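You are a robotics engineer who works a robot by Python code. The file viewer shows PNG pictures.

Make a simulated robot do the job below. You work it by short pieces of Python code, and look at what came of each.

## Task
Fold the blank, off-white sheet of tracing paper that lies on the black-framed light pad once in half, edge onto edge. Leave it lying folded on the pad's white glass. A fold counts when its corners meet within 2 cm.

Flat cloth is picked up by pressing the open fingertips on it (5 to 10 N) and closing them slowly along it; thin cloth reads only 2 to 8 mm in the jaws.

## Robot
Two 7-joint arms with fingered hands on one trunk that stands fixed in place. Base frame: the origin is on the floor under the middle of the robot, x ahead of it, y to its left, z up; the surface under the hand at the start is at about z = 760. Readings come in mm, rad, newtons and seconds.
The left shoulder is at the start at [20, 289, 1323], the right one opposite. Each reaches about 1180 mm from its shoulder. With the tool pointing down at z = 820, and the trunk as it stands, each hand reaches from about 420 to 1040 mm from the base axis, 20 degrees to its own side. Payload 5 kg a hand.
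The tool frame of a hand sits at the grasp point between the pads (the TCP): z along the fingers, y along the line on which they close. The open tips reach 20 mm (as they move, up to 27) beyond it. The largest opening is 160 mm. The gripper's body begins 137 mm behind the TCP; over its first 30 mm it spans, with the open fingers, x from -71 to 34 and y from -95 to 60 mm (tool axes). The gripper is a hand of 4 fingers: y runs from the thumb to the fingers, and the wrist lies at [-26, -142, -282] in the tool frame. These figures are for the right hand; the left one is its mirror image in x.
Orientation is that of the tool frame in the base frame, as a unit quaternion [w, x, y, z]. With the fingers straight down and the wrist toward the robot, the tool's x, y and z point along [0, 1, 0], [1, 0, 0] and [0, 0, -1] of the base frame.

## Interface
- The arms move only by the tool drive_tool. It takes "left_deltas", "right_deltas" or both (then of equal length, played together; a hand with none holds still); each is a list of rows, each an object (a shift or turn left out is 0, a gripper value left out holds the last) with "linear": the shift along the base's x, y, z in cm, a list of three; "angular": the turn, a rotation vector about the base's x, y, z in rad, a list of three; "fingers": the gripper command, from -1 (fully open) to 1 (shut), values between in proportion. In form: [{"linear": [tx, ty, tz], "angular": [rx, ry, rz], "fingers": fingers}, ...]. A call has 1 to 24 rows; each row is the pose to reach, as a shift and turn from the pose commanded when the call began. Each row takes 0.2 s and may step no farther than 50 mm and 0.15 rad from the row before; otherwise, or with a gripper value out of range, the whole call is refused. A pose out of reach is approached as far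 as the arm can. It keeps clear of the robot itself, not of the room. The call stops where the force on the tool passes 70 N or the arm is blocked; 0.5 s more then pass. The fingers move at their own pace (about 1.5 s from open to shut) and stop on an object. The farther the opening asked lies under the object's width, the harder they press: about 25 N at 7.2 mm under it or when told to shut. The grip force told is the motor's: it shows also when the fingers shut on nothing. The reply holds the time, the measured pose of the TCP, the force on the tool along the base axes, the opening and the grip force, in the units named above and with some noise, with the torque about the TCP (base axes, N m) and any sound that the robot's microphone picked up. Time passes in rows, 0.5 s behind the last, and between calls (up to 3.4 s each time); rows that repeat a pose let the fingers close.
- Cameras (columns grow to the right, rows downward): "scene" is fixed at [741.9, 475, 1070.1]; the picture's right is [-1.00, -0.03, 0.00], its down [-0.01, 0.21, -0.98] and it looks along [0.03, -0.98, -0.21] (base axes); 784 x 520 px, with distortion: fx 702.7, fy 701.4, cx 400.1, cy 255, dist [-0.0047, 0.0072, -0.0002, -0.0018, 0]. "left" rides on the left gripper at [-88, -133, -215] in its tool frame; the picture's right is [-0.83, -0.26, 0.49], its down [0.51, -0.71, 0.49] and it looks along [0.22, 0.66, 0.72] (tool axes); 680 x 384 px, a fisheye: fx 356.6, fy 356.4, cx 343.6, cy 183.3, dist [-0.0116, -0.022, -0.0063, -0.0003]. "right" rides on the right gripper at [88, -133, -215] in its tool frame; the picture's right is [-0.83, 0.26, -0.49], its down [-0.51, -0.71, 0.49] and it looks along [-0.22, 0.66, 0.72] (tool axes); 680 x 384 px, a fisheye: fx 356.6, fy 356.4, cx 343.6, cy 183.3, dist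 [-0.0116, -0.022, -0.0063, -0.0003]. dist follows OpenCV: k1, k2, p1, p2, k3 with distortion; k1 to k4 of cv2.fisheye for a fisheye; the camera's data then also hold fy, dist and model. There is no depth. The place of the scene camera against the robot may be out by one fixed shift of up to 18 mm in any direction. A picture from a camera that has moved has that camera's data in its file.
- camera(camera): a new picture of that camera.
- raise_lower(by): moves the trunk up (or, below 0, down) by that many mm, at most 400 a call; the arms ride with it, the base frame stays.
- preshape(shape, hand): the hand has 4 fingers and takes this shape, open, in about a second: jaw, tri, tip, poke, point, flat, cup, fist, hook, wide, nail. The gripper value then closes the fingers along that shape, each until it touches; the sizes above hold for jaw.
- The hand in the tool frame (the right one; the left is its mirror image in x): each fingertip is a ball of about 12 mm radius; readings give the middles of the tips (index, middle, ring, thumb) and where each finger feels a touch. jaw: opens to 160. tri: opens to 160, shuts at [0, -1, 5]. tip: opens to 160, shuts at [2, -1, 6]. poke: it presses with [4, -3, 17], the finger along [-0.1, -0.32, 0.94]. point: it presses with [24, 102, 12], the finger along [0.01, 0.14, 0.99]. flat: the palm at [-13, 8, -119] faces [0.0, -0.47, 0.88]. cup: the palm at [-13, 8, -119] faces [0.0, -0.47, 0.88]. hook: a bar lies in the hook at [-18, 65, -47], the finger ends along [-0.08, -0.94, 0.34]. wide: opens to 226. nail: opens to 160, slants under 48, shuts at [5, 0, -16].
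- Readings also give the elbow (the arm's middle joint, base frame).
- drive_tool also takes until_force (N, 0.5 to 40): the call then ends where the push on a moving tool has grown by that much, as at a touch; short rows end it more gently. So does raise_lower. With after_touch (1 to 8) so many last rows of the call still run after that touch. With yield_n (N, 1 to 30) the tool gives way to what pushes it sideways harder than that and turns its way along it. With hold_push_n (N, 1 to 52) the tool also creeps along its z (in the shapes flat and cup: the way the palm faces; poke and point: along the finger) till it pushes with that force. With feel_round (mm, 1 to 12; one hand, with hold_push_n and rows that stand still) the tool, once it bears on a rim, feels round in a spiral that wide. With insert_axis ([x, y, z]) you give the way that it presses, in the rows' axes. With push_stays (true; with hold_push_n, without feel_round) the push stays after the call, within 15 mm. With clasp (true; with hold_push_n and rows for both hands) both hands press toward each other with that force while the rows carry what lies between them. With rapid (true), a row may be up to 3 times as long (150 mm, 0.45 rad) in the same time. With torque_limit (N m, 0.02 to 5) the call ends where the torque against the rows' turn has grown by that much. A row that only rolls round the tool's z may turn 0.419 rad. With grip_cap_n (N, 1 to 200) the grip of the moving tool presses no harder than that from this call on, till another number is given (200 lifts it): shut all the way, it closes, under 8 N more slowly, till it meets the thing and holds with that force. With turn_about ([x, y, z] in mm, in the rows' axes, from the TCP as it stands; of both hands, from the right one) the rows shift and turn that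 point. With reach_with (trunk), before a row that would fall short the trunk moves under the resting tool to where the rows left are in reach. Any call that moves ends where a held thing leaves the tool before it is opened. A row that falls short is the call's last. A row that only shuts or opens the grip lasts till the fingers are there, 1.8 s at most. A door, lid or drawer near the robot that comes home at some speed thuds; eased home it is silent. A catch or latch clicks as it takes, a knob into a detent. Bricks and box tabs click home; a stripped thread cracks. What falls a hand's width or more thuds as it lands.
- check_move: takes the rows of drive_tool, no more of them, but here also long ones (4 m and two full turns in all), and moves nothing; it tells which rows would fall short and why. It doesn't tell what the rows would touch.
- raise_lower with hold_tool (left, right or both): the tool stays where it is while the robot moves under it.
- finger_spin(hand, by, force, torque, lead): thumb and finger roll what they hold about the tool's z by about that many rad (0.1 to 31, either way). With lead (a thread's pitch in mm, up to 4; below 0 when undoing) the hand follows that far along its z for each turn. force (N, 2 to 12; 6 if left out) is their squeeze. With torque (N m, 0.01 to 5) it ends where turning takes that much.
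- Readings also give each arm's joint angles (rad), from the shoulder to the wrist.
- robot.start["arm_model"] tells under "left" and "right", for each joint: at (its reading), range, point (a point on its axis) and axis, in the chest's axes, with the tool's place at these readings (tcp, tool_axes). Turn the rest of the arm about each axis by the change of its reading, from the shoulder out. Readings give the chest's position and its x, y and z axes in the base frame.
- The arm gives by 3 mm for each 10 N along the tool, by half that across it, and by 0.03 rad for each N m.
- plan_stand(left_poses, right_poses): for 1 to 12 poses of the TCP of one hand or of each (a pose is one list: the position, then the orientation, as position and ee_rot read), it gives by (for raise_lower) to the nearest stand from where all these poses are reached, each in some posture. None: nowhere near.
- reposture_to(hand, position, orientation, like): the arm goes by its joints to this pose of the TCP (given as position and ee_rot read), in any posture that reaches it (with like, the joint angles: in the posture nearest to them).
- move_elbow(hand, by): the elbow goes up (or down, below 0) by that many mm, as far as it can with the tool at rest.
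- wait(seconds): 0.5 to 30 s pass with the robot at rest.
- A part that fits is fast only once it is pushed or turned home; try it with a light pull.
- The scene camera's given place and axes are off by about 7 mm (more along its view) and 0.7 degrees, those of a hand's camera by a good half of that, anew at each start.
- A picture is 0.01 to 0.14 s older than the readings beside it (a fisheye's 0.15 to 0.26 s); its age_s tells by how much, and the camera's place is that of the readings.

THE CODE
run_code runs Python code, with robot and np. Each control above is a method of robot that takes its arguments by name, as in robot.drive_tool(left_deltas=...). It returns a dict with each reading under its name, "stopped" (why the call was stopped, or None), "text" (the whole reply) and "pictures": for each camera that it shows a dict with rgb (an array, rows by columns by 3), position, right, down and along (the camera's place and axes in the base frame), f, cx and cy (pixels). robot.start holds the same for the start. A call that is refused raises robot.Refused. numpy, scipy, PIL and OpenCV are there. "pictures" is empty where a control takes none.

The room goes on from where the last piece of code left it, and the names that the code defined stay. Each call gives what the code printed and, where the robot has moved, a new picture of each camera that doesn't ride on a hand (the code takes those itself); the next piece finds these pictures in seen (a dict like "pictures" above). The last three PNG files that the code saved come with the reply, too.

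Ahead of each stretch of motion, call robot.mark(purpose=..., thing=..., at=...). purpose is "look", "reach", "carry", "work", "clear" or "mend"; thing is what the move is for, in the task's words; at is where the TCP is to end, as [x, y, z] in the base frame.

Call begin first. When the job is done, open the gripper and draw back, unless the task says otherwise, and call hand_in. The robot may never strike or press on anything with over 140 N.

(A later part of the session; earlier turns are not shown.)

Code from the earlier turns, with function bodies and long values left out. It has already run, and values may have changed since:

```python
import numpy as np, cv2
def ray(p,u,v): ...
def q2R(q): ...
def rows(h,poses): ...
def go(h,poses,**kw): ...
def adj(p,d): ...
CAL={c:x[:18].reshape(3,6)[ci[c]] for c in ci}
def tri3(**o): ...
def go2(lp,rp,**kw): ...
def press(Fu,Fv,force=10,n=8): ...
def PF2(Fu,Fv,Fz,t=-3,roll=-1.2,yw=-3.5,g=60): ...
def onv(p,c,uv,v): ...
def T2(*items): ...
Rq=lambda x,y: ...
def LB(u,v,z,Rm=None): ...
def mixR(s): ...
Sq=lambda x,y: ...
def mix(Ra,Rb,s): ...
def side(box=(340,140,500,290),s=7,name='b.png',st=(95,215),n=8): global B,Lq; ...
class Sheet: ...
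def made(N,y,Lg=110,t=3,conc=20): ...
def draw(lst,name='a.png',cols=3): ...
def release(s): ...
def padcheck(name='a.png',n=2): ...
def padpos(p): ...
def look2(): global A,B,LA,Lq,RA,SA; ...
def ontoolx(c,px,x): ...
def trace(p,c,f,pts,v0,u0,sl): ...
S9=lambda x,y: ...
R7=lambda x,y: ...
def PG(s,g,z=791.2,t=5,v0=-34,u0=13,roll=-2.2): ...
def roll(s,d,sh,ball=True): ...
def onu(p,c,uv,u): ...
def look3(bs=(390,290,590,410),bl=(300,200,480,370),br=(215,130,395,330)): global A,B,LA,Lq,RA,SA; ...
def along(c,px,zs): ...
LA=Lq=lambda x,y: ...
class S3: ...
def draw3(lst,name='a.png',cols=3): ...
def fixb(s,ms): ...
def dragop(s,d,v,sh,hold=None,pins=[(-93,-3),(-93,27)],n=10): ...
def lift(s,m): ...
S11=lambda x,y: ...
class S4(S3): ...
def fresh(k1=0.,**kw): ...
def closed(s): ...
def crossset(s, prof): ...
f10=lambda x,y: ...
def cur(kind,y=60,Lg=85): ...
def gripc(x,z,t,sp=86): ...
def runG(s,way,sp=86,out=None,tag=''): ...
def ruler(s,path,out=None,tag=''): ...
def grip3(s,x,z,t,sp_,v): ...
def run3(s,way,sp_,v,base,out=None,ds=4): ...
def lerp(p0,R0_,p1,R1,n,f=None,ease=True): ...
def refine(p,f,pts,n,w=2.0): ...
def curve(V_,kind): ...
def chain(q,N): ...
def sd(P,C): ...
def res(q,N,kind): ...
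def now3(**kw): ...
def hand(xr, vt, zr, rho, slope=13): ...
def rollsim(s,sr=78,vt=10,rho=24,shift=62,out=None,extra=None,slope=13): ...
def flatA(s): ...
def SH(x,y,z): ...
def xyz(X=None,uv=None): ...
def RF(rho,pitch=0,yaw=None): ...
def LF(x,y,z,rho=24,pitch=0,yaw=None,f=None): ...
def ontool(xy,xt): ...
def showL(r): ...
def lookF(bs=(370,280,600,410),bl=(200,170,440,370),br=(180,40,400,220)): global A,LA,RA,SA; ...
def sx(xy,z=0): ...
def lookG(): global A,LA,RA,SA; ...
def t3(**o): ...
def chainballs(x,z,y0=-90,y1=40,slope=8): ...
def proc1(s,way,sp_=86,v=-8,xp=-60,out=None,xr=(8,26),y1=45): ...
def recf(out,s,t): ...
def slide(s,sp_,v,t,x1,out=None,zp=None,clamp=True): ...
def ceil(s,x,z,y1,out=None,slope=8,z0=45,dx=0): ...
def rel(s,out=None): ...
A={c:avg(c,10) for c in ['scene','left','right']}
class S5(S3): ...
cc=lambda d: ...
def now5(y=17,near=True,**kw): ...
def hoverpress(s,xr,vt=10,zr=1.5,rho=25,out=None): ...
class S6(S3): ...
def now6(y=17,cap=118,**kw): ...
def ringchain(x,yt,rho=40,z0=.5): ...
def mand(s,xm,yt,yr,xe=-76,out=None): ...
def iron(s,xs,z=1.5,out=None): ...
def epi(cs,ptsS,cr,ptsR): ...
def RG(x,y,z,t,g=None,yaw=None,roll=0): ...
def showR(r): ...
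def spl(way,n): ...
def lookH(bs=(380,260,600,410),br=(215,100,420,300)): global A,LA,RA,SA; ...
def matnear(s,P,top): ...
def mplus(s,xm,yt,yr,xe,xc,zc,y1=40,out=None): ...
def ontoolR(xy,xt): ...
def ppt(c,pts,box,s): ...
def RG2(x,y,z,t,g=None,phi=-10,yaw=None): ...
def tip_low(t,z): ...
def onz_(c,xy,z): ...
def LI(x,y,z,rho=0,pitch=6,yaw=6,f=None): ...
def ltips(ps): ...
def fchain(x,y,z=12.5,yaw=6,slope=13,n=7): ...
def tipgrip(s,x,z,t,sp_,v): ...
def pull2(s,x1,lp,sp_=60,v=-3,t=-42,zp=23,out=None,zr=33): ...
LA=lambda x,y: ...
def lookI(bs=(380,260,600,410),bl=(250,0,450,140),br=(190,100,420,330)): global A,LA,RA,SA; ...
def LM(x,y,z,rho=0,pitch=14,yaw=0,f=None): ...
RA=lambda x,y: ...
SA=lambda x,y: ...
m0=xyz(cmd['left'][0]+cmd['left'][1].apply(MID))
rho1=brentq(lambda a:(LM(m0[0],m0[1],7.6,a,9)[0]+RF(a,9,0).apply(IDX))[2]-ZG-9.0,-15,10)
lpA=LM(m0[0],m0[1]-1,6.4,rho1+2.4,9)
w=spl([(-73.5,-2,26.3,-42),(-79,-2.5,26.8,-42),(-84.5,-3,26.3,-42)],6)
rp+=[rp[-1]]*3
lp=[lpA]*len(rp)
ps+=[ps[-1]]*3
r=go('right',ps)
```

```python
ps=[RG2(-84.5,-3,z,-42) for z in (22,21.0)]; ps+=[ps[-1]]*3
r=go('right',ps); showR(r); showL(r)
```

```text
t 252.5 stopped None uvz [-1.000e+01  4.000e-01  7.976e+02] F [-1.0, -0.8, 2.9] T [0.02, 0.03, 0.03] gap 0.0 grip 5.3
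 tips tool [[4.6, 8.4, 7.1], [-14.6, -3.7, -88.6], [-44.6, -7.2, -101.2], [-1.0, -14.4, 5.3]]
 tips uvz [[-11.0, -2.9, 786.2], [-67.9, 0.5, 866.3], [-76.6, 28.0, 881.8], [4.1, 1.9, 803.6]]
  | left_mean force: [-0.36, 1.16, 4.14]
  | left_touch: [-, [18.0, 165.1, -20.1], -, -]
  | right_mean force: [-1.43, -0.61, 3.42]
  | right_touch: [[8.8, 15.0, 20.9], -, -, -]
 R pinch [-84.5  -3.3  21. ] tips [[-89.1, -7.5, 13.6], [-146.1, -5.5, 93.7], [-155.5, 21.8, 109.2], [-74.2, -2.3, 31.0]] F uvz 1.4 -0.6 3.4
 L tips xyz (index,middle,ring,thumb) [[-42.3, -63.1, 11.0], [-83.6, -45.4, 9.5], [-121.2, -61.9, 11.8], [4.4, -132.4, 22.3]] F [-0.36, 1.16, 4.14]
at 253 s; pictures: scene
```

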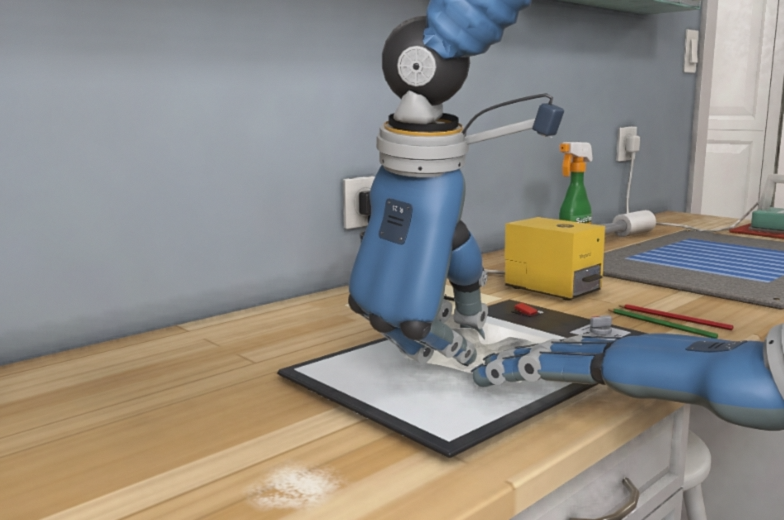

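```python
TL=np.array(r['left_fingertips']); 
ra=rho1+2.4
wl=spl([(m0[0],m0[1]-1,6.4,ra,9,0),(m0[0],m0[1]-3,13.2,ra-2,9,0),(m0[0]+1,m0[1]-25,14.5,ra-2,8,0),(m0[0]+4,-100,16,ra-1,7,1),(-68,-122,30,5,6,3),(-30,-122,58,17,4,7),(8,-102,72,25,2,10)],18)
lp=[LM(*q) for q in wl]
for q in lp: print(ltips(q))
print(robot.check_move(left_deltas=rows('left',lp))['text'])
```

```text
[[-41.5, -61.6, 12.0], [-82.7, -43.6, 11.6], [-120.4, -59.9, 15.6], [5.1, -131.1, 23.3]]
[[-41.4, -66.1, 12.9], [-82.5, -48.1, 12.6], [-120.3, -64.4, 16.7], [5.2, -135.7, 24.0]]
[[-41.0, -75.5, 13.2], [-82.1, -57.5, 13.0], [-119.8, -73.6, 17.0], [5.6, -145.1, 23.7]]
[[-40.4, -86.2, 13.4], [-81.6, -68.2, 13.4], [-119.2, -84.4, 17.3], [6.2, -155.9, 23.4]]
[[-39.6, -97.2, 13.8], [-80.9, -79.3, 13.8], [-118.5, -95.7, 17.5], [7.2, -166.8, 23.4]]
[[-38.5, -108.7, 14.4], [-79.9, -91.2, 14.2], [-117.4, -107.9, 17.5], [8.9, -178.0, 23.9]]
[[-36.7, -119.8, 15.6], [-78.3, -102.7, 15.1], [-115.6, -119.9, 17.9], [11.2, -188.7, 25.2]]
[[-32.6, -132.1, 23.4], [-74.4, -115.9, 20.8], [-111.5, -133.8, 21.4], [16.2, -200.0, 34.9]]
[[-26.6, -137.9, 34.2], [-68.6, -122.7, 28.8], [-105.2, -141.6, 26.6], [23.1, -204.7, 48.3]]
[[-18.3, -137.0, 44.4], [-60.1, -122.7, 36.7], [-96.0, -142.5, 32.0], [32.2, -202.7, 60.5]]
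[[-7.5, -136.0, 55.0], [-49.2, -122.7, 45.1], [-84.2, -143.3, 38.0], [43.6, -200.8, 73.1]]
[[3.7, -135.2, 64.3], [-37.8, -122.8, 52.5], [-71.9, -143.9, 43.3], [55.3, -199.1, 84.1]]
[[13.4, -134.5, 71.2], [-27.7, -122.6, 57.8], [-61.0, -144.2, 46.8], [65.3, -197.7, 92.2]]
[[22.1, -131.6, 76.6], [-18.8, -120.1, 61.9], [-51.2, -142.2, 49.4], [74.3, -194.2, 98.5]]
[[30.0, -127.0, 80.9], [-10.6, -115.9, 65.1], [-42.3, -138.2, 51.4], [82.3, -189.2, 103.6]]
[[37.0, -121.9, 84.2], [-3.3, -111.0, 67.6], [-34.5, -133.6, 52.9], [89.5, -183.9, 107.5]]
[[43.0, -117.2, 86.6], [2.9, -106.5, 69.3], [-28.0, -129.1, 53.9], [95.5, -178.8, 110.2]]
[[47.8, -113.2, 88.2], [7.9, -102.6, 70.5], [-22.5, -125.4, 54.4], [100.4, -174.7, 112.1]]
every row is in reach
left fingertips at the last pose, as now bent (base frame): [[524.0, -283.0, 861.0], [559.0, -263.0, 844.0], [565.0, -226.0, 828.0], [442.0, -275.0, 884.0]]
at 253 s; pictures: scene
```

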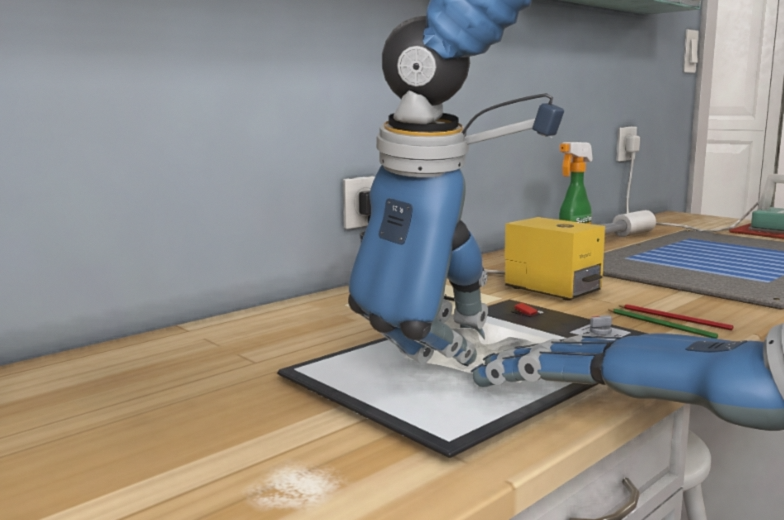

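```python
wl=spl([(m0[0],m0[1]-1.5,13.0,ra-1.5,9,0),(m0[0]+.5,m0[1]-12,14.6,ra-2,8.5,0),(m0[0]+1,m0[1]-28,15,ra-2,8,0),(m0[0]+4,-100,16.5,ra-1,7,1),(-68,-120,30,5,6,3),(-30,-120,58,17,4,7),(8,-100,72,25,2,10)],17)
lp=[LM(m0[0],m0[1]-1,10.5,ra-1,9,0),LM(m0[0],m0[1]-1.5,13.0,ra-1.5,9,0)]+[LM(*q) for q in wl]; lp+=[lp[-1]]*2
robot.mark(purpose='reach',thing='fold of the tracing paper',at=[float(v) for v in lp[-1][0]])
r=go('left',lp); showL(r); showR(r)
lookI(bs=(380,270,600,410),bl=(220,40,460,220),br=(190,150,440,384))
```

```text
t 257.0 stopped None uvz [ 168.1 -225.8  758.7] F [0.6, 0.2, -0.6] T [-0.01, 0.03, -0.01] gap 153.4 grip 0.0
 tips tool [[-21.1, 152.4, -39.3], [18.6, 169.8, -31.2], [57.8, 155.0, -37.5], [-65.9, 90.6, -75.4]]
 tips uvz [[121.0, -113.2, 860.3], [81.9, -101.2, 843.7], [50.6, -123.7, 826.1], [172.2, -175.9, 884.1]]
  | left_mean force: [-0.22, -0.16, 0.55]
  | right_mean force: [-0.23, 0.3, 2.04]
  | right_touch: [[9.1, 14.5, 20.8], -, -, -]
 L tips xyz (index,middle,ring,thumb) [[45.5, -114.5, 87.7], [6.1, -103.5, 71.1], [-24.6, -126.7, 53.5], [98.2, -176.0, 111.5]] F [-0.22, -0.16, 0.55]
 R pinch [-84.4  -3.2  20.9] tips [[-89.0, -7.4, 13.5], [-145.8, -5.4, 93.8], [-155.2, 22.0, 109.2], [-74.1, -2.2, 30.9]] F uvz -0.0 -0.4 2.0
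at 257 s; pictures: scene, a.png, b.png, c.png
```

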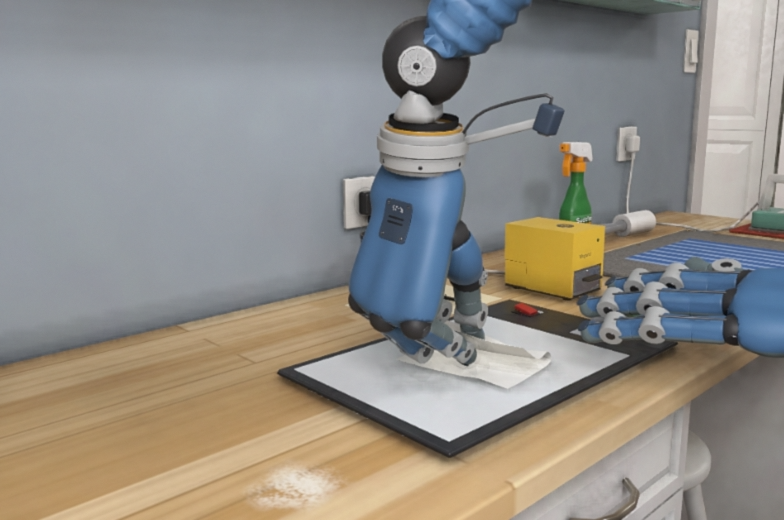

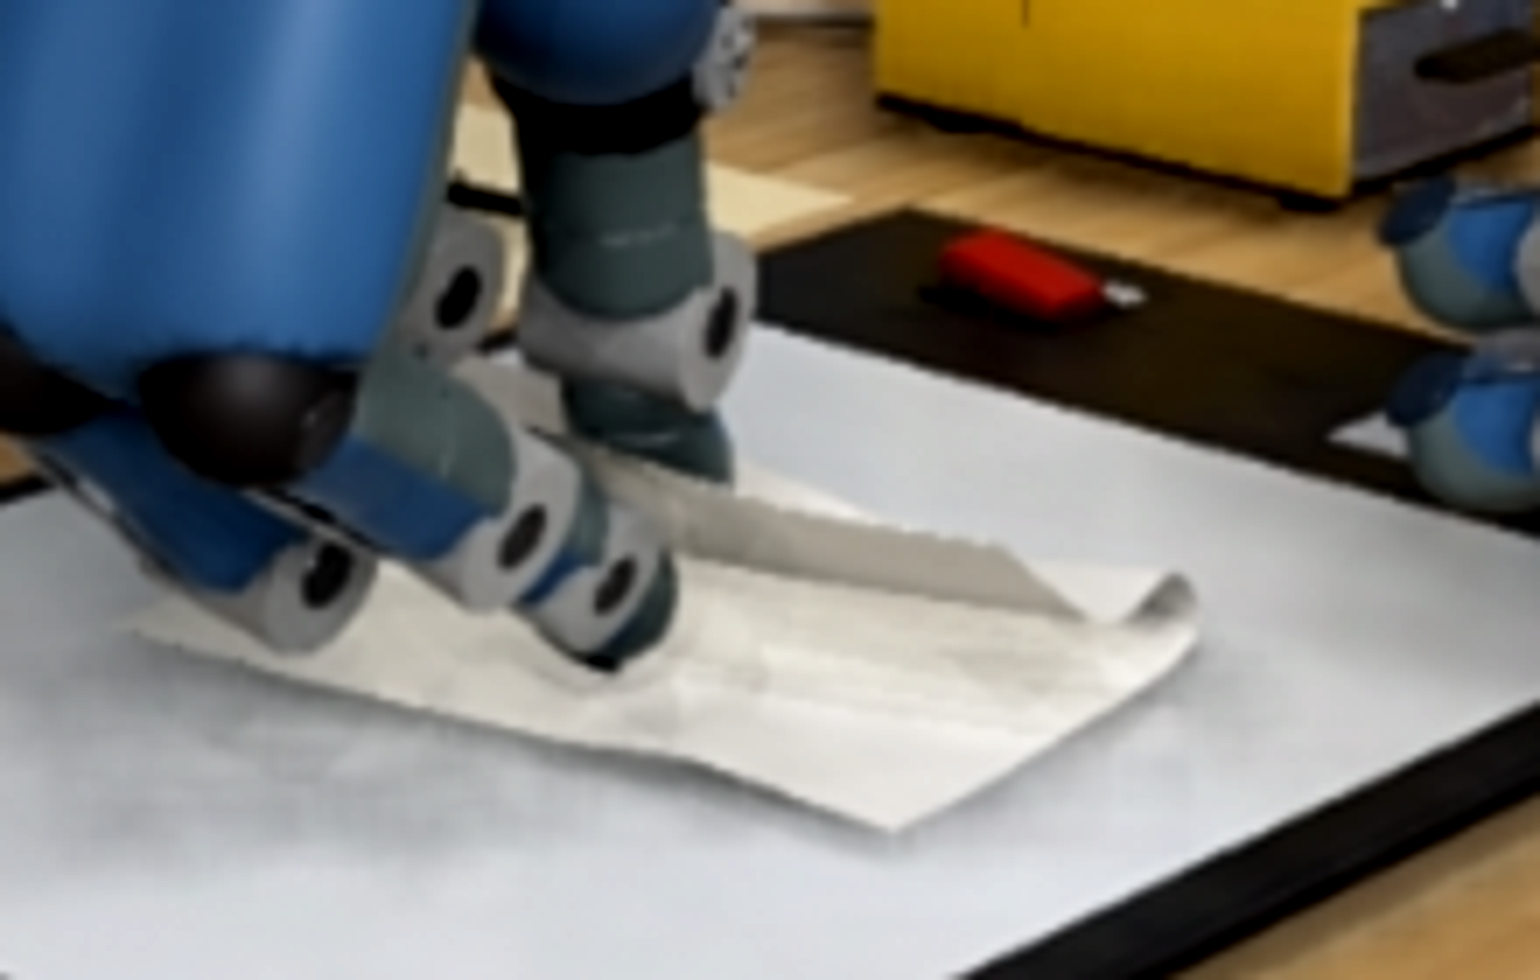

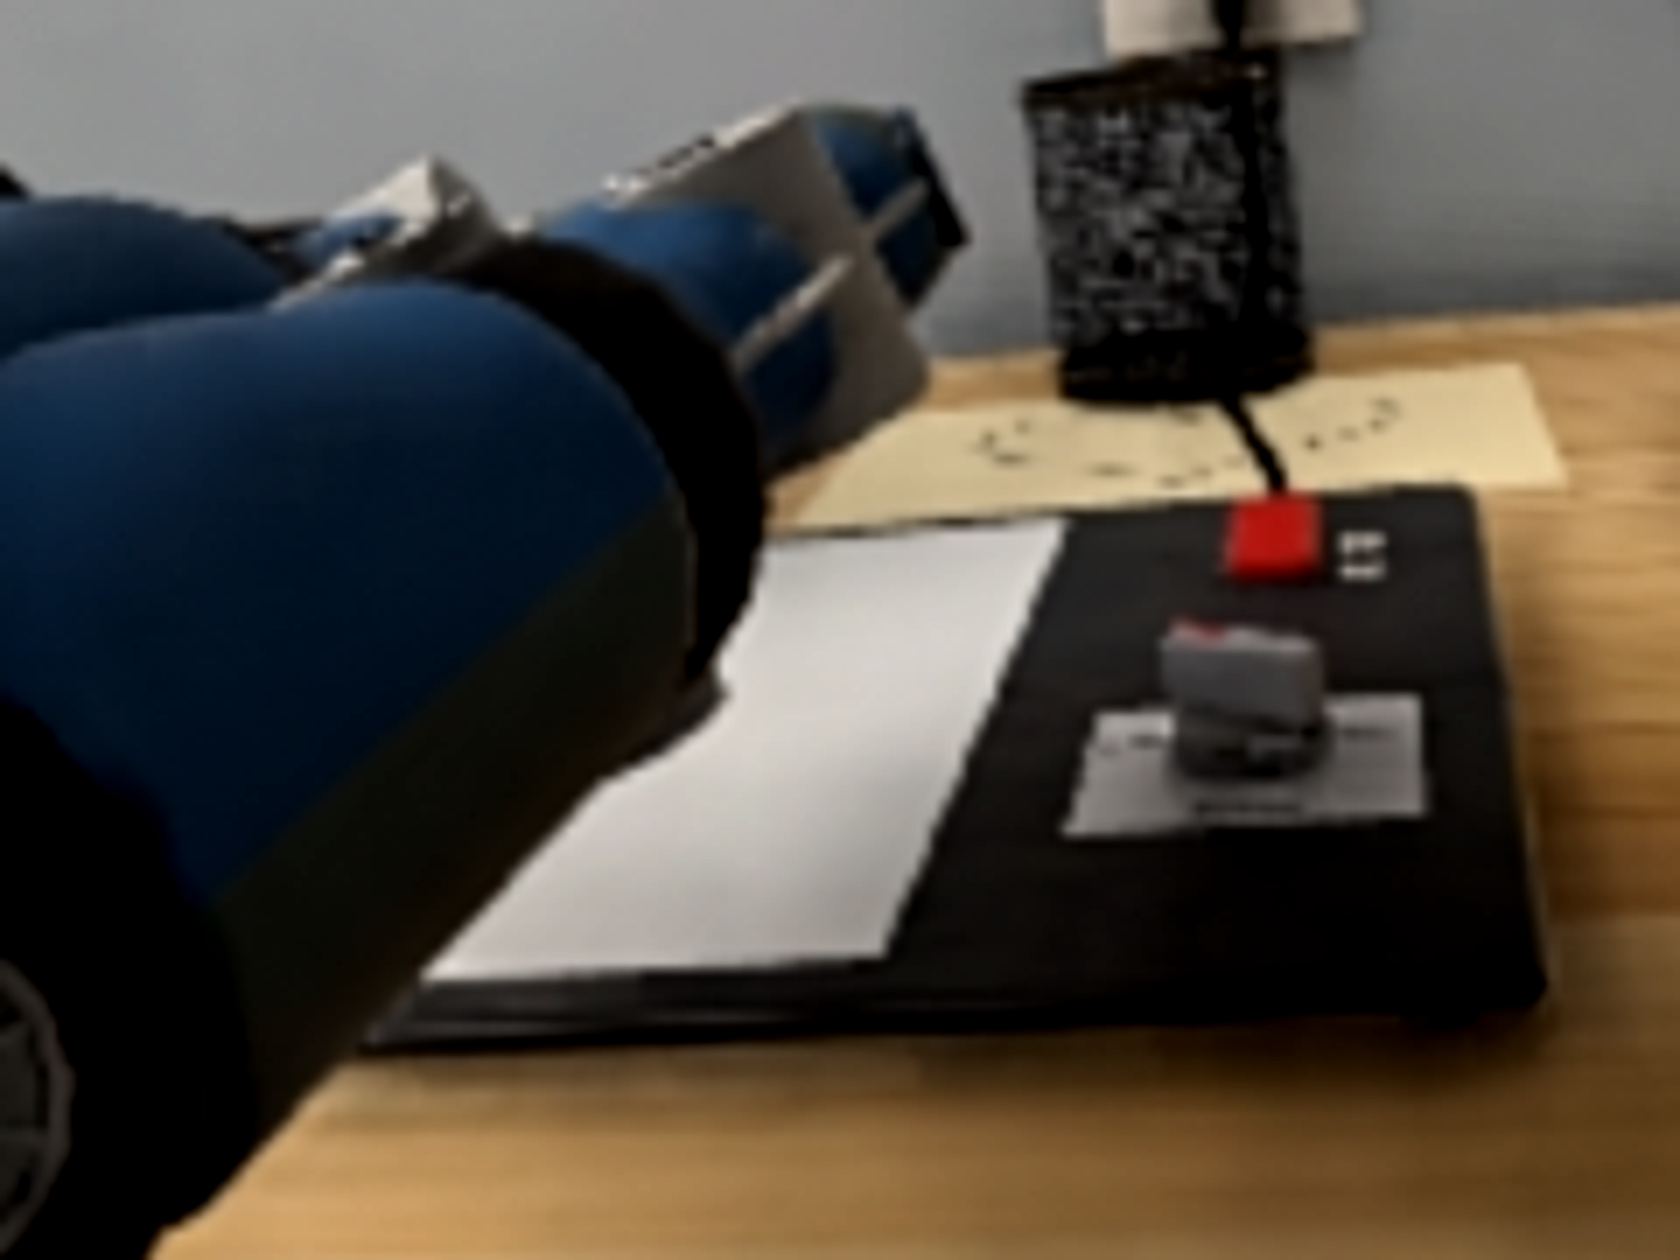

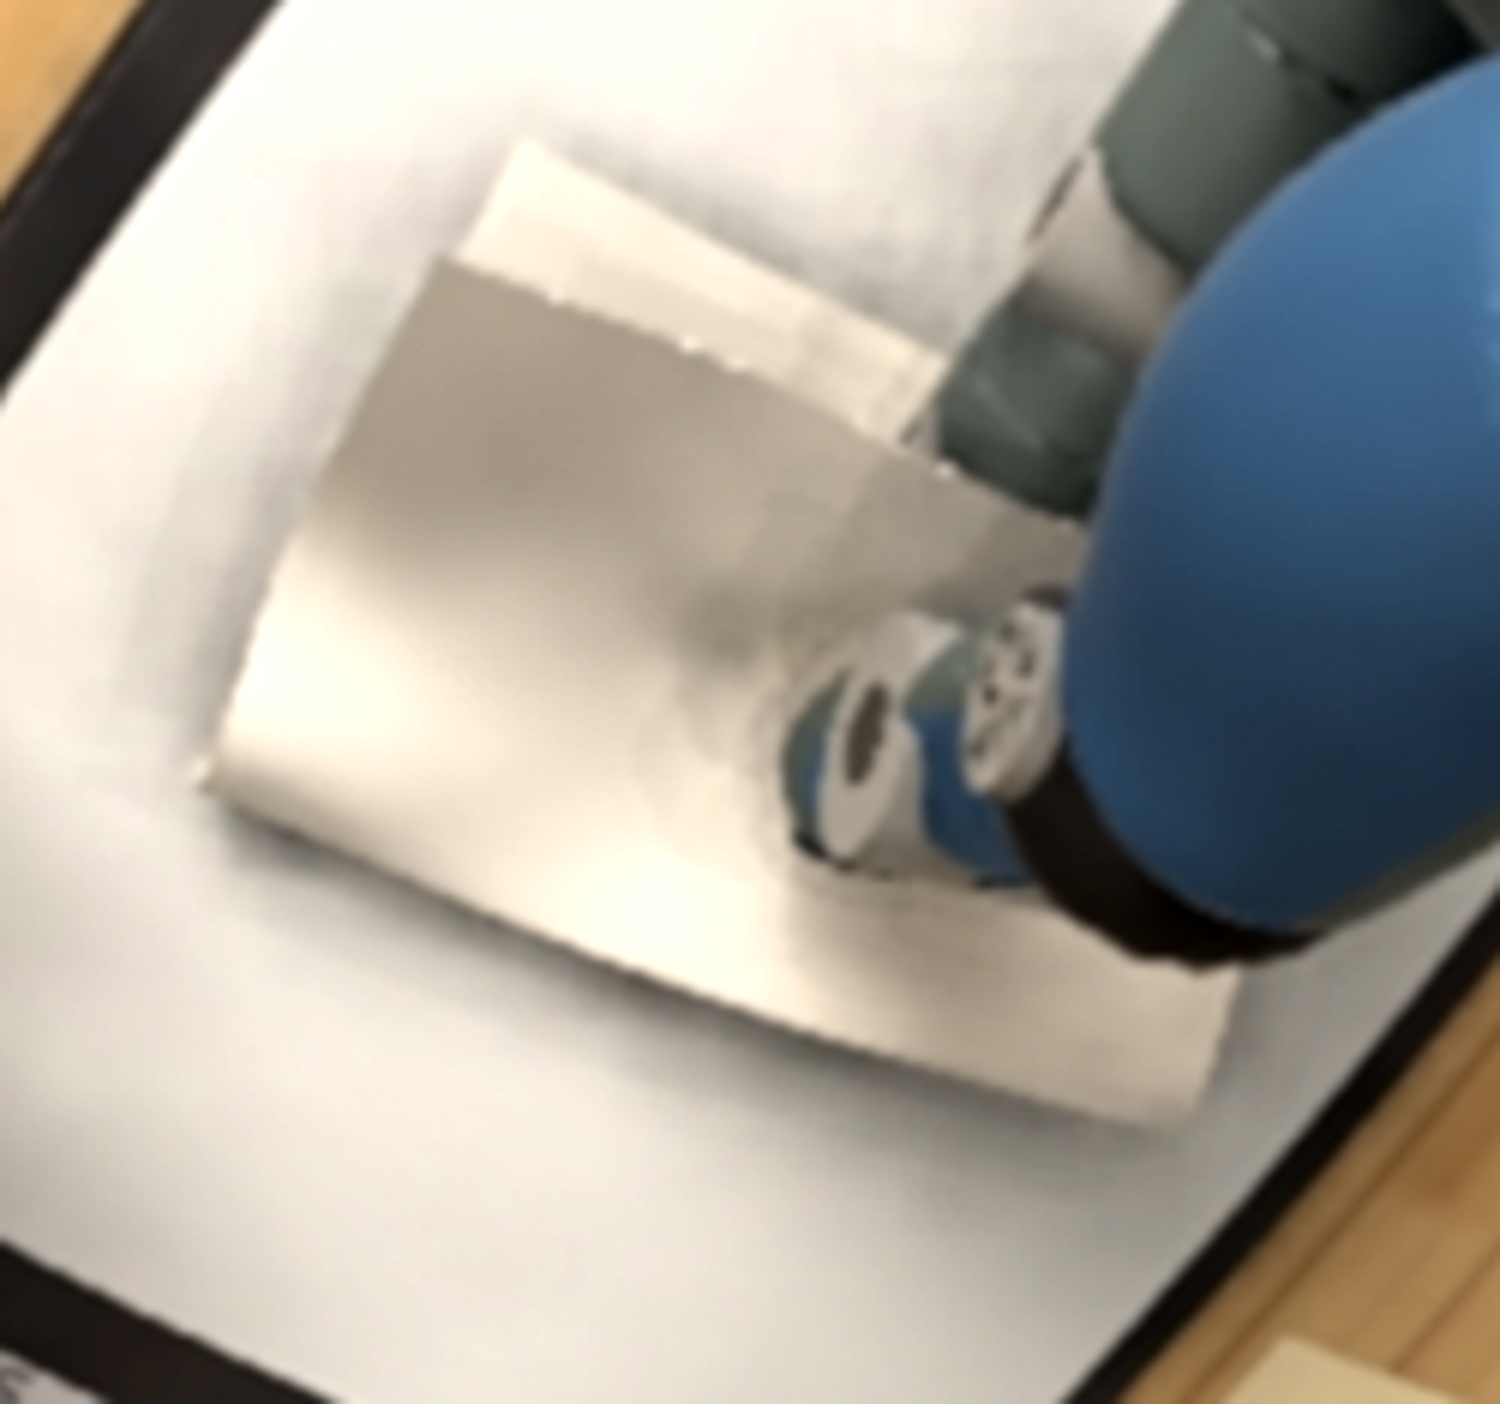

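```python
print('bot corner',t3(scene=(890,833),right=(522,138)),'far',sx((112,628),1),sx((112,628),3))
print('apex',t3(scene=(1197,632),right=(198,778)))
print('flap corner',t3(scene=(1003,546),right=(438,255)))
print('bottom edge'); epi('scene',[(112,628),(400,708),(600,748),(700,765),(890,833)],'right',[(640,205),(800,280),(935,352)])
print('flap edge'); epi('scene',[(1003,546),(900,527),(800,508),(700,478),(600,450),(530,430)],'right',[(555,297),(690,345),(830,410),(945,470),(1080,525)])
print('side edge'); epi('scene',[(1003,546),(1050,592),(1090,620),(1120,622),(1150,595),(1178,572)],'right',[(390,350),(350,425),(305,515),(270,590),(240,690)])
print('PIP',t3(scene=(522,538),right=(1055,200)),'DIP',t3(scene=(613,588),right=(912,432)))
p=np.array(r['right_position']); Rm=q2R(r['right_ee_rot'])
def ontx(c,xy,x):
    f=dict(scene=SA,left=LA,right=RA)[c]; o,d=ray(adj(A[c],CAL[c]),*f(*xy)); o=Rm.inv().apply(o-p); d=Rm.inv().apply(d); q=o+d*(x-o[0])/d[0]; return q.round(1),xyz(p+Rm.apply(q))
for x in (0,-5,-10): print('mid PIP',ontx('scene',(325,577),x))
for q in [(-113,-35,41)]: pass
print('ball',xyz(p+Rm.apply([4.6,8.4,7.1])),'nail',xyz(p+Rm.apply([9.1,14.5,20.8])))
```

```text
bot corner (array([-107.9,  -81.8,    2.3]), [0.3, 0.3]) far [-132.4   62.2    1. ] [-135.9   58.3    3. ]
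apex (array([-13.8, -67.7,   5.1]), [0.5, 0.5])
flap corner (array([-94.7, -89.7,  45.8]), [0.4, 0.4])
bottom edge
(640, 205) [[-110.0, -65.1, 4.4]]
(800, 280) [[-114.6, -42.3, 4.4]]
(935, 352) [[-117.6, -20.5, 2.0]]
flap edge
(555, 297) [[-98.7, -76.6, 45.9]]
(690, 345) [[-103.0, -61.5, 45.9]]
(830, 410) [[-106.3, -44.6, 47.0]]
(945, 470) [[-108.4, -29.6, 47.6]]
(1080, 525) []
side edge
(390, 350) [[-82.3, -85.8, 37.5]]
(350, 425) [[-71.2, -83.0, 29.8]]
(305, 515) [[-57.3, -79.4, 21.6]]
(270, 590) [[-45.8, -76.7, 17.8]]
(240, 690) [[-32.5, -72.4, 17.7]]
PIP (array([-140. ,  -37.2,   44.4]), [0.3, 0.3]) DIP (array([-108.4,  -26.4,   25.8]), [0.2, 0.2])
mid PIP (array([  0. ,  43.8, -57.1]), array([-158.4,  -14.1,   36.9]))
mid PIP (array([ -5. ,  41.4, -49.6]), array([-152.3,   -7.9,   33.7]))
mid PIP (array([-10. ,  39.1, -42. ]), array([-146. ,   -1.7,   30.5]))
ball [-89.   -7.4  13.5] nail [-84.   -9.5  -1.2]
at 257 s; pictures: none, as the robot has not moved
```

```python
import linecache,re
ks=[k for k in linecache.cache if not k.endswith('.py') or 'site-packages' not in k]
print(len(ks),ks[:5],ks[-5:])
print(go.__code__.co_filename)
tot=0
for k in ks:
    e=linecache.cache[k]
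    if len(e)<3: continue
    src=''.join(e[2])
    if ('go(' in src or 'go2(' in src or 'drive_tool' in src) and 'piece' in k+'piece':
        tot+=len(src)
print(tot)
```

```text
176 ['code0', 'code1', 'code2', 'code3', 'code4'] ['code171', 'code172', 'code173', 'code174', 'code175']
code5
37714
at 257 s; pictures: none, as the robot has not moved
```

```python
mv=[k for k in ks if re.search(r'(?<!def )\b(go|go2)\(|robot\.drive_tool|robot\.preshape',''.join(linecache.cache[k][2]))]
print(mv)
buf=''
for k in mv:
    src=''.join(linecache.cache[k][2])
    L_=[l for l in src.split('\n') if l.strip() and not re.match(r'\s*(crop|look|print|snap|save|A=|SA|LA|RA|Image|im)',l)]
    buf+='#'+k+'\n'+'\n'.join(l[:230] for l in L_)+'\n'
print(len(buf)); i0=buf.find('#'+mv[12]+'\n'); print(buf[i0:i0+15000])
```

```text
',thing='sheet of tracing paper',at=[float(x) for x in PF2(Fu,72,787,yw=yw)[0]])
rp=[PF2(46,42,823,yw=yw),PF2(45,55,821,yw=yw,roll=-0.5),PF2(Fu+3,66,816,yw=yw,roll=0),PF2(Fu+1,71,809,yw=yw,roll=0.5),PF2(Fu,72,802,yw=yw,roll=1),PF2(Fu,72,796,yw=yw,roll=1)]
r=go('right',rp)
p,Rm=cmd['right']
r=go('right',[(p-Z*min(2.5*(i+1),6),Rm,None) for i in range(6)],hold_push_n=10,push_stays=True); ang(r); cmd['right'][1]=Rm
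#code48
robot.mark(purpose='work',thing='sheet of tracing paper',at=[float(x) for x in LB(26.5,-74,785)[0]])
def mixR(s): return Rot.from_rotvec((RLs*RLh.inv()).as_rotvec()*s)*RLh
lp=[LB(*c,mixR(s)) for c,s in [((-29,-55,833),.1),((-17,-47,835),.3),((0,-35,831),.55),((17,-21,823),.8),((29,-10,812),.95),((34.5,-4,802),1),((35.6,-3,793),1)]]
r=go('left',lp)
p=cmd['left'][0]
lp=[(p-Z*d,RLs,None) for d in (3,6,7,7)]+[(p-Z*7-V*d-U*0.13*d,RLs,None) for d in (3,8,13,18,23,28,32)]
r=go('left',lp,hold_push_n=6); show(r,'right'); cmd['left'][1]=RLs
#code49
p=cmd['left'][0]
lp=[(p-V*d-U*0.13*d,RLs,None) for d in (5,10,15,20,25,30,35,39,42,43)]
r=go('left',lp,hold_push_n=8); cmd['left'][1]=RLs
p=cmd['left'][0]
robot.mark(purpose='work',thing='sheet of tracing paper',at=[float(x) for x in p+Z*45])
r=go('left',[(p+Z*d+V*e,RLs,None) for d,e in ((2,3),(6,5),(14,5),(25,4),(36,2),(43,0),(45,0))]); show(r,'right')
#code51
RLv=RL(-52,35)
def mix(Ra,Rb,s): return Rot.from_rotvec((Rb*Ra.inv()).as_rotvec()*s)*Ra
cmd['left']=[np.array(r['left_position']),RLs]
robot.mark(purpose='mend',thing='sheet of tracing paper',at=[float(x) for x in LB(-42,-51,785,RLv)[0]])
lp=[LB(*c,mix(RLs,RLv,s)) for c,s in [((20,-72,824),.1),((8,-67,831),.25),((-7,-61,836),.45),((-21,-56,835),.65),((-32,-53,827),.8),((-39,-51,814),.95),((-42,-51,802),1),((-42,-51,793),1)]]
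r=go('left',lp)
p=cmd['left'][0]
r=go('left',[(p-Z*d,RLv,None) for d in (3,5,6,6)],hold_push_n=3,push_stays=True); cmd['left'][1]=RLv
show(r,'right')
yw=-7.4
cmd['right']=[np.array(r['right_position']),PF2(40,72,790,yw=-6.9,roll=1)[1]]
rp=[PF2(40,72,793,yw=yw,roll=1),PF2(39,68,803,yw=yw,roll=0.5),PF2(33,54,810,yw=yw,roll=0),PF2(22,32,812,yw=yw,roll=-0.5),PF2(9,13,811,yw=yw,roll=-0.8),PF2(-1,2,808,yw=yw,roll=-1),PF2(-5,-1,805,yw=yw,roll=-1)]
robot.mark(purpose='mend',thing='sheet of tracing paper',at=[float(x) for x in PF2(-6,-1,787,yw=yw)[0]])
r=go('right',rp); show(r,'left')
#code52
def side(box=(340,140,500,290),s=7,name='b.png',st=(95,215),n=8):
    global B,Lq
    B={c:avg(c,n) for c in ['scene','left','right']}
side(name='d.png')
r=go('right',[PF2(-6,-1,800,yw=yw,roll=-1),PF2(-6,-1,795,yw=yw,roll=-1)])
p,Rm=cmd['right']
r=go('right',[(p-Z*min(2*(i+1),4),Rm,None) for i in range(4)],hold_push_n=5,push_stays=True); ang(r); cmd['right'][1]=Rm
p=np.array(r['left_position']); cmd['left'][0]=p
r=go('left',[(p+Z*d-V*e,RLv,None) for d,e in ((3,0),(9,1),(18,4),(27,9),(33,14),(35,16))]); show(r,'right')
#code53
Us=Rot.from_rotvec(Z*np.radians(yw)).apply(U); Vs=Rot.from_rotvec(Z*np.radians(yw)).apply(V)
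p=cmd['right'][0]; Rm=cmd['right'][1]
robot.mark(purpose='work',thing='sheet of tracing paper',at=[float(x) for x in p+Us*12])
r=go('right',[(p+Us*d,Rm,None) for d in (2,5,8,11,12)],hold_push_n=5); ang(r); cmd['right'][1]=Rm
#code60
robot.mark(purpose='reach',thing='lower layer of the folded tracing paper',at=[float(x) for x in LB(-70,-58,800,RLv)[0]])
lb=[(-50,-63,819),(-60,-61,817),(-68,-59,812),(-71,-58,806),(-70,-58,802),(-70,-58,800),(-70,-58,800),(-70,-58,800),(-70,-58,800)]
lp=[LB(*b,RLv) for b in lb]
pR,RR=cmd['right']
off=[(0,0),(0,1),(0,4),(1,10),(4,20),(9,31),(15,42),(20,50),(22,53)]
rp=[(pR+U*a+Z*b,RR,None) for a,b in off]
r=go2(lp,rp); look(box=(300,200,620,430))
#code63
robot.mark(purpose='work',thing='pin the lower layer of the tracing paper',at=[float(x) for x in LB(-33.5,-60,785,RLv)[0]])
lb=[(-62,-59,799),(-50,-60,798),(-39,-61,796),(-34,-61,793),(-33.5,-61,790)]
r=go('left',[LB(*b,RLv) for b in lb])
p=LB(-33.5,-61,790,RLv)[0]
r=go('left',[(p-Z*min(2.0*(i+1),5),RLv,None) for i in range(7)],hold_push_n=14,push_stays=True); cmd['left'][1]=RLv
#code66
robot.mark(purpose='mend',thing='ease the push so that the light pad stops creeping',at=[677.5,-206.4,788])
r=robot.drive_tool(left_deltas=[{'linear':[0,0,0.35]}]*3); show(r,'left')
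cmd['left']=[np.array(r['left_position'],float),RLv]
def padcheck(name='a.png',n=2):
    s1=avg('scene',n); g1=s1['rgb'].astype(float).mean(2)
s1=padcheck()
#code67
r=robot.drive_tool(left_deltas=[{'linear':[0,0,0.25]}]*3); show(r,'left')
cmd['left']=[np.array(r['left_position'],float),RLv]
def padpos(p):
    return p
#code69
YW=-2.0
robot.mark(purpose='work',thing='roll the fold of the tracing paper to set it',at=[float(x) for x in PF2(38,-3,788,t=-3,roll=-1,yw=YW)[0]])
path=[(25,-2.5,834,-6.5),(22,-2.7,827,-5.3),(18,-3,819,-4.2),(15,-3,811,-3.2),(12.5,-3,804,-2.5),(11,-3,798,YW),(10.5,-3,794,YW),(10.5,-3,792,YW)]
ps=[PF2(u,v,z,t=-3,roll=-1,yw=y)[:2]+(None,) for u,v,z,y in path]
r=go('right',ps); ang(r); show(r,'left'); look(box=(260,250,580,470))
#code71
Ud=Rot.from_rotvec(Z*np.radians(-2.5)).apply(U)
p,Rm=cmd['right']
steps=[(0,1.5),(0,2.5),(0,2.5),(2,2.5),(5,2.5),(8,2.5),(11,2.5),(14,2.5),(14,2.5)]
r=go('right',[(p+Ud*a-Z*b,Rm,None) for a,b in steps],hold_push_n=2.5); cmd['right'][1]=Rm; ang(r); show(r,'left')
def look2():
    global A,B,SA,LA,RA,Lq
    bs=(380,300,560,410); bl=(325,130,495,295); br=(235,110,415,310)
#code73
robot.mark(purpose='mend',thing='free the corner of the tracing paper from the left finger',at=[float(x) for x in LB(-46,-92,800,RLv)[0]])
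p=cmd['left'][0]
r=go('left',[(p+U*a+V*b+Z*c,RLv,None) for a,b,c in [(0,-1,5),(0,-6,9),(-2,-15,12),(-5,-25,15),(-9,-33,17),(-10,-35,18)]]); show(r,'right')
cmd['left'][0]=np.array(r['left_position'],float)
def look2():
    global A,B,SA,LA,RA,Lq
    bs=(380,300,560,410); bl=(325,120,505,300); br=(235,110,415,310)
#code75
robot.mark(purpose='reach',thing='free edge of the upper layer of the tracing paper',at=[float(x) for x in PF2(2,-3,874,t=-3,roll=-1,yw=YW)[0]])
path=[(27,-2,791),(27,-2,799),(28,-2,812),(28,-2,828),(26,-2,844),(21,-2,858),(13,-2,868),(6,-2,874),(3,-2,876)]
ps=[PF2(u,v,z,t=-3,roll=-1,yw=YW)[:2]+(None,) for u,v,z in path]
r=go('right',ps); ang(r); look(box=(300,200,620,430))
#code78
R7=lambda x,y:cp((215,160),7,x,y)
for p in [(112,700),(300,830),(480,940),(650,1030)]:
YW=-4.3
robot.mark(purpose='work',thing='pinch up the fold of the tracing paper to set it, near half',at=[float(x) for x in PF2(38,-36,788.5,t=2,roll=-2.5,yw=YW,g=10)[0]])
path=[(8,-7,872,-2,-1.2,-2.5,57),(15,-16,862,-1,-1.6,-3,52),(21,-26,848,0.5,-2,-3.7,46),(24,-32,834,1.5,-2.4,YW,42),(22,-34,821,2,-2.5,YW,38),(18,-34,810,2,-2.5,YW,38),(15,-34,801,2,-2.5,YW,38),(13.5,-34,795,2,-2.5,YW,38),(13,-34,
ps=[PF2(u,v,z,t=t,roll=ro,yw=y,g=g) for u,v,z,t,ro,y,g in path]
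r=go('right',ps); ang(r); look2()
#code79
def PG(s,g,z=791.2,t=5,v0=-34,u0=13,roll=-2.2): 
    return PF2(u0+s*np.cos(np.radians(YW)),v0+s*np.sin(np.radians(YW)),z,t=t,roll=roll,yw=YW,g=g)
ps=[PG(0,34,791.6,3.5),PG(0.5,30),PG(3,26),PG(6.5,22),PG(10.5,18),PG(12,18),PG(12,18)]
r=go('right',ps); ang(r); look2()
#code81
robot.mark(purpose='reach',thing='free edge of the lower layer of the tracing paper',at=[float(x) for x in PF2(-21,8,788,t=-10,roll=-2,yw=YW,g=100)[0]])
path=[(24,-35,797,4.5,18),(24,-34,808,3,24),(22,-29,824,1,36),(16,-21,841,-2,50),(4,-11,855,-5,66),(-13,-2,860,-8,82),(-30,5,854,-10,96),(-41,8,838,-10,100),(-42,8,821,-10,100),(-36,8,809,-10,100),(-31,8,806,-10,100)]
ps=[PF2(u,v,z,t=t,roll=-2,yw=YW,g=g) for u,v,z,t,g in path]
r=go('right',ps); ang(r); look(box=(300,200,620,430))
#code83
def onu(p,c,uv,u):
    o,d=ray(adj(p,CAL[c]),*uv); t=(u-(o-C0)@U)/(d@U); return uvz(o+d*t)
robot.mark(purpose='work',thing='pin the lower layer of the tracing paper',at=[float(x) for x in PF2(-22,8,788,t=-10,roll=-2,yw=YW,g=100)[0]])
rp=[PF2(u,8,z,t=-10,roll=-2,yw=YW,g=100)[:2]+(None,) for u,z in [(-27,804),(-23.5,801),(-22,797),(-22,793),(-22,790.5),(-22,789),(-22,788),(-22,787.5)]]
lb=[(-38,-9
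at 257 s; pictures: none, as the robot has not moved
```

```python
i0=buf.find('#code47\n'); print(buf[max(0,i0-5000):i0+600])
for k in ks:
    src=''.join(linecache.cache[k][2])
    for cn in ('class S3','class S4','class S5','class S6'):
        j=src.find(cn)
        if j>=0:
            m_=re.search(r'\n(?=\S)',src[j:]); print('##',k); print(src[j:j+m_.start()])
```

```text
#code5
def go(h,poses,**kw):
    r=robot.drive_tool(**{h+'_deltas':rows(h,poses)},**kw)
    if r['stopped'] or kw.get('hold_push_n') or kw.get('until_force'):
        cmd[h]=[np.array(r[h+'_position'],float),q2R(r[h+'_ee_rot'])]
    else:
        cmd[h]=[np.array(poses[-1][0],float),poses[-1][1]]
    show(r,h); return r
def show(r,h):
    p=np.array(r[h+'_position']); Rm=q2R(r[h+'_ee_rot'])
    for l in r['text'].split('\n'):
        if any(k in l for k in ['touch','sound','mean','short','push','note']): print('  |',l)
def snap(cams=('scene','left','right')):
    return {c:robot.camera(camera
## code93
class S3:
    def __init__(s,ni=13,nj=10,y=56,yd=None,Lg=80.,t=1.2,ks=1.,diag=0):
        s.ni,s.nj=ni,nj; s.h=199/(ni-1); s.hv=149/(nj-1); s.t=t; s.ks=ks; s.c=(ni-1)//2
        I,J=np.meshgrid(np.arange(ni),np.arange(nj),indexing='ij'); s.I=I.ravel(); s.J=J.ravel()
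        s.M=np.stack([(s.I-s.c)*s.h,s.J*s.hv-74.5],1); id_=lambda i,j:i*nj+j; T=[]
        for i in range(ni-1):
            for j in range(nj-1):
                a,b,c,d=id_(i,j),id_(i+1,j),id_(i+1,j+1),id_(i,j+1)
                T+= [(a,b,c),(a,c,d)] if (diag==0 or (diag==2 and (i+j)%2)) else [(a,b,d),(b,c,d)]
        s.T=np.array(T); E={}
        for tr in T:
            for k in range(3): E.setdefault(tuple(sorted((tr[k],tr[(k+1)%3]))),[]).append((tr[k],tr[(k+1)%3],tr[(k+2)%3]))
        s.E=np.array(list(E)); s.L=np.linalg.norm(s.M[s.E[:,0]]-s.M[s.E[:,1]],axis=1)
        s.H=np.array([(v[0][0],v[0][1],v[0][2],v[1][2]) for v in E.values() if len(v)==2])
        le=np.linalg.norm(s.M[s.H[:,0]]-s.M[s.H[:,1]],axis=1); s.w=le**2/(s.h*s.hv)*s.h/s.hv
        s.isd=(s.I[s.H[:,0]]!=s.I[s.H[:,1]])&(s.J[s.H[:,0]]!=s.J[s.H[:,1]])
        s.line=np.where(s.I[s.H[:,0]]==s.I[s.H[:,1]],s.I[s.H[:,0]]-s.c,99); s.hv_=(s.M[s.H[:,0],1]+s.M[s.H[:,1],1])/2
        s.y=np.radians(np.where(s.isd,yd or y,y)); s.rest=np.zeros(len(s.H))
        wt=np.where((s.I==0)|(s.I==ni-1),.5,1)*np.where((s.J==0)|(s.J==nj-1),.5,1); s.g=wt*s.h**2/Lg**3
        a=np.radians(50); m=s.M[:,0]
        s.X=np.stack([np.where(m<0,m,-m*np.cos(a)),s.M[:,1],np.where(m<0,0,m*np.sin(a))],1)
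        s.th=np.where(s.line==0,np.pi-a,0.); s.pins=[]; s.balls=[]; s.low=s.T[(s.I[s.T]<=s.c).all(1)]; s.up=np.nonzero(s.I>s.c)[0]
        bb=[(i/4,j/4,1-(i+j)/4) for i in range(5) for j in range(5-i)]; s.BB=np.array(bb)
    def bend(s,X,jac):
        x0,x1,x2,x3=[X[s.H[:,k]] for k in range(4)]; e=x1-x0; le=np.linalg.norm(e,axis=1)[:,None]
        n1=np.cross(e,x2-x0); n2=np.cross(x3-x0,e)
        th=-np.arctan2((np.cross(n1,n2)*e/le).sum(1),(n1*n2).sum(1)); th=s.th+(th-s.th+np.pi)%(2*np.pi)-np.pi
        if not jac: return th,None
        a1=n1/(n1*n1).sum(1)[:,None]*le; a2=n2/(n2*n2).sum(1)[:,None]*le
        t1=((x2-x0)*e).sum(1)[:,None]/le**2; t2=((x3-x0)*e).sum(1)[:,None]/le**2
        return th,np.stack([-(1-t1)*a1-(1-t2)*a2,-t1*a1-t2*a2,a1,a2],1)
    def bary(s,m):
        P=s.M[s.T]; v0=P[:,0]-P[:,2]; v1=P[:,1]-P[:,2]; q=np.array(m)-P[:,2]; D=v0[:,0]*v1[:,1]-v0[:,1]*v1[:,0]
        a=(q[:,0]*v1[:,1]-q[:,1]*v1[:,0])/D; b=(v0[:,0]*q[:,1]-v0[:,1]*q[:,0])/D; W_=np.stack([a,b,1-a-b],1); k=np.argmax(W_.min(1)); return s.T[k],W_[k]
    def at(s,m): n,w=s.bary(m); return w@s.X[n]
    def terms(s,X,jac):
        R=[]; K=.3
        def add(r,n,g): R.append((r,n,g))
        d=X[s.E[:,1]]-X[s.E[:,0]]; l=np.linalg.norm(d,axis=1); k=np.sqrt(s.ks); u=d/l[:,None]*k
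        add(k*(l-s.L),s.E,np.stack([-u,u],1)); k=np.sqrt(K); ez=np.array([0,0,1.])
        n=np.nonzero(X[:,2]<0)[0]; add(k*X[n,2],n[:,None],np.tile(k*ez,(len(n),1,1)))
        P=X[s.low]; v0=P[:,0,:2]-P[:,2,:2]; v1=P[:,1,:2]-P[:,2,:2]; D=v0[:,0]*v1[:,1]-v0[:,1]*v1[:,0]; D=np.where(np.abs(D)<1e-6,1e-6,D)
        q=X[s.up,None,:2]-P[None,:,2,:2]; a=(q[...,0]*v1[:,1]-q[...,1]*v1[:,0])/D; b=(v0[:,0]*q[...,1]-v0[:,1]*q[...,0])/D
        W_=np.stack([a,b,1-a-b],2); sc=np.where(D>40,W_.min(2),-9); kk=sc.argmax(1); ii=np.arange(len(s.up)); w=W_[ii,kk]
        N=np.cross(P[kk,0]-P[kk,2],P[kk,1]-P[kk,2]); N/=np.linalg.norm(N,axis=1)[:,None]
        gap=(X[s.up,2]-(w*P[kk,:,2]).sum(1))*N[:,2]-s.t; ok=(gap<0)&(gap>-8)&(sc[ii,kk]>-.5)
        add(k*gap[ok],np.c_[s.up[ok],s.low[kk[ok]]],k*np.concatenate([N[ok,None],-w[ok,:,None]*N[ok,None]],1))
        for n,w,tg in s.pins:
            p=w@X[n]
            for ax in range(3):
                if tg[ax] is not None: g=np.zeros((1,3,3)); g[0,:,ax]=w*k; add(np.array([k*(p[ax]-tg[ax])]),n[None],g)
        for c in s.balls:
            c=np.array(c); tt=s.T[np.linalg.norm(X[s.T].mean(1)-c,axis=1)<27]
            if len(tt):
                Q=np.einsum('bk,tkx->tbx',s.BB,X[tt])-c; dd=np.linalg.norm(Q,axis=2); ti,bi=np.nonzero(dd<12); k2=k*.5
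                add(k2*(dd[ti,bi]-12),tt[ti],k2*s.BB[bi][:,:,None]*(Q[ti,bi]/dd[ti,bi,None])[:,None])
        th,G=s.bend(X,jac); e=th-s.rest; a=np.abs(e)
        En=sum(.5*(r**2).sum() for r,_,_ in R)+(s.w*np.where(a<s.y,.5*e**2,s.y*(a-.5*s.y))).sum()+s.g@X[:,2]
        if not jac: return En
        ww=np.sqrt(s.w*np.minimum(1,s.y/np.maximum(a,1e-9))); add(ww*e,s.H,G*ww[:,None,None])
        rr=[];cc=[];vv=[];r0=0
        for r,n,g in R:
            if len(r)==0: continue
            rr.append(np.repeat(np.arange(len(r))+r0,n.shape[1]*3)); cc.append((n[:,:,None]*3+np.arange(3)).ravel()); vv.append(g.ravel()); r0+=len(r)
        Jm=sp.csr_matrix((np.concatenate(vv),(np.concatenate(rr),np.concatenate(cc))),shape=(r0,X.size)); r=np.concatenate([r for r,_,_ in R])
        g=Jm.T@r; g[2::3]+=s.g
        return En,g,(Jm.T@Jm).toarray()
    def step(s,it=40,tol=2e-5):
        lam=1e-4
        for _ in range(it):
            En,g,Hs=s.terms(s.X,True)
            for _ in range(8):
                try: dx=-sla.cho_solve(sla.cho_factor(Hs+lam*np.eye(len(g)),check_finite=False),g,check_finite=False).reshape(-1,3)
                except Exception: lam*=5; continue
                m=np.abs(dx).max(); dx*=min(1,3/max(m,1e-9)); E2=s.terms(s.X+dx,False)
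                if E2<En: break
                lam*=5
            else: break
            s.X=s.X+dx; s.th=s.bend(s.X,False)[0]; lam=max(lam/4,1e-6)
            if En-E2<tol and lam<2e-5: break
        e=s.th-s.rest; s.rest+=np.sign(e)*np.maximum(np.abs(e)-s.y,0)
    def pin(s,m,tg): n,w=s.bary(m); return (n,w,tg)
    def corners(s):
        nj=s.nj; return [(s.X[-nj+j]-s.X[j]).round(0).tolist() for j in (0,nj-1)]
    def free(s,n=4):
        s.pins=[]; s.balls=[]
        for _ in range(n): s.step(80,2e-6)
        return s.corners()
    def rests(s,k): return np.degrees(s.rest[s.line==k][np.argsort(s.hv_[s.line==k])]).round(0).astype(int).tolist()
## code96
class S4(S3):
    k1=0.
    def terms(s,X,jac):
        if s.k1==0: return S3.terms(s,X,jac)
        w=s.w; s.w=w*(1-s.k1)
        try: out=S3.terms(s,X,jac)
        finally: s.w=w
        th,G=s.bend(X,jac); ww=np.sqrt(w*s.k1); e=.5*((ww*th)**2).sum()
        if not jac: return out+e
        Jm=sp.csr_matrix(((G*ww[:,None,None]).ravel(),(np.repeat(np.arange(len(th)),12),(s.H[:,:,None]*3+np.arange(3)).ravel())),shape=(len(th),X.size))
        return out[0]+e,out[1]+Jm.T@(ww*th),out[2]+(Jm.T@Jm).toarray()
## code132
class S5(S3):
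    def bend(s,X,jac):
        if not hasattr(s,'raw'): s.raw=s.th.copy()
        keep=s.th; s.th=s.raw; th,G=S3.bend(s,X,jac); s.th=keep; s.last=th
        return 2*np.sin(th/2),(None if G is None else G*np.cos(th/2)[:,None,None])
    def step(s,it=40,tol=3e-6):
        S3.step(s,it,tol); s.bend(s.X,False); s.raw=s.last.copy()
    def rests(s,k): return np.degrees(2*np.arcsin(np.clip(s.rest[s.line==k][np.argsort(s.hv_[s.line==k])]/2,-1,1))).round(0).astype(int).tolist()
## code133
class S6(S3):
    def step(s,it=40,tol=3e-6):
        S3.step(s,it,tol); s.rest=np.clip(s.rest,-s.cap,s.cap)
at 257 s; pictures: none, as the robot has not moved
```

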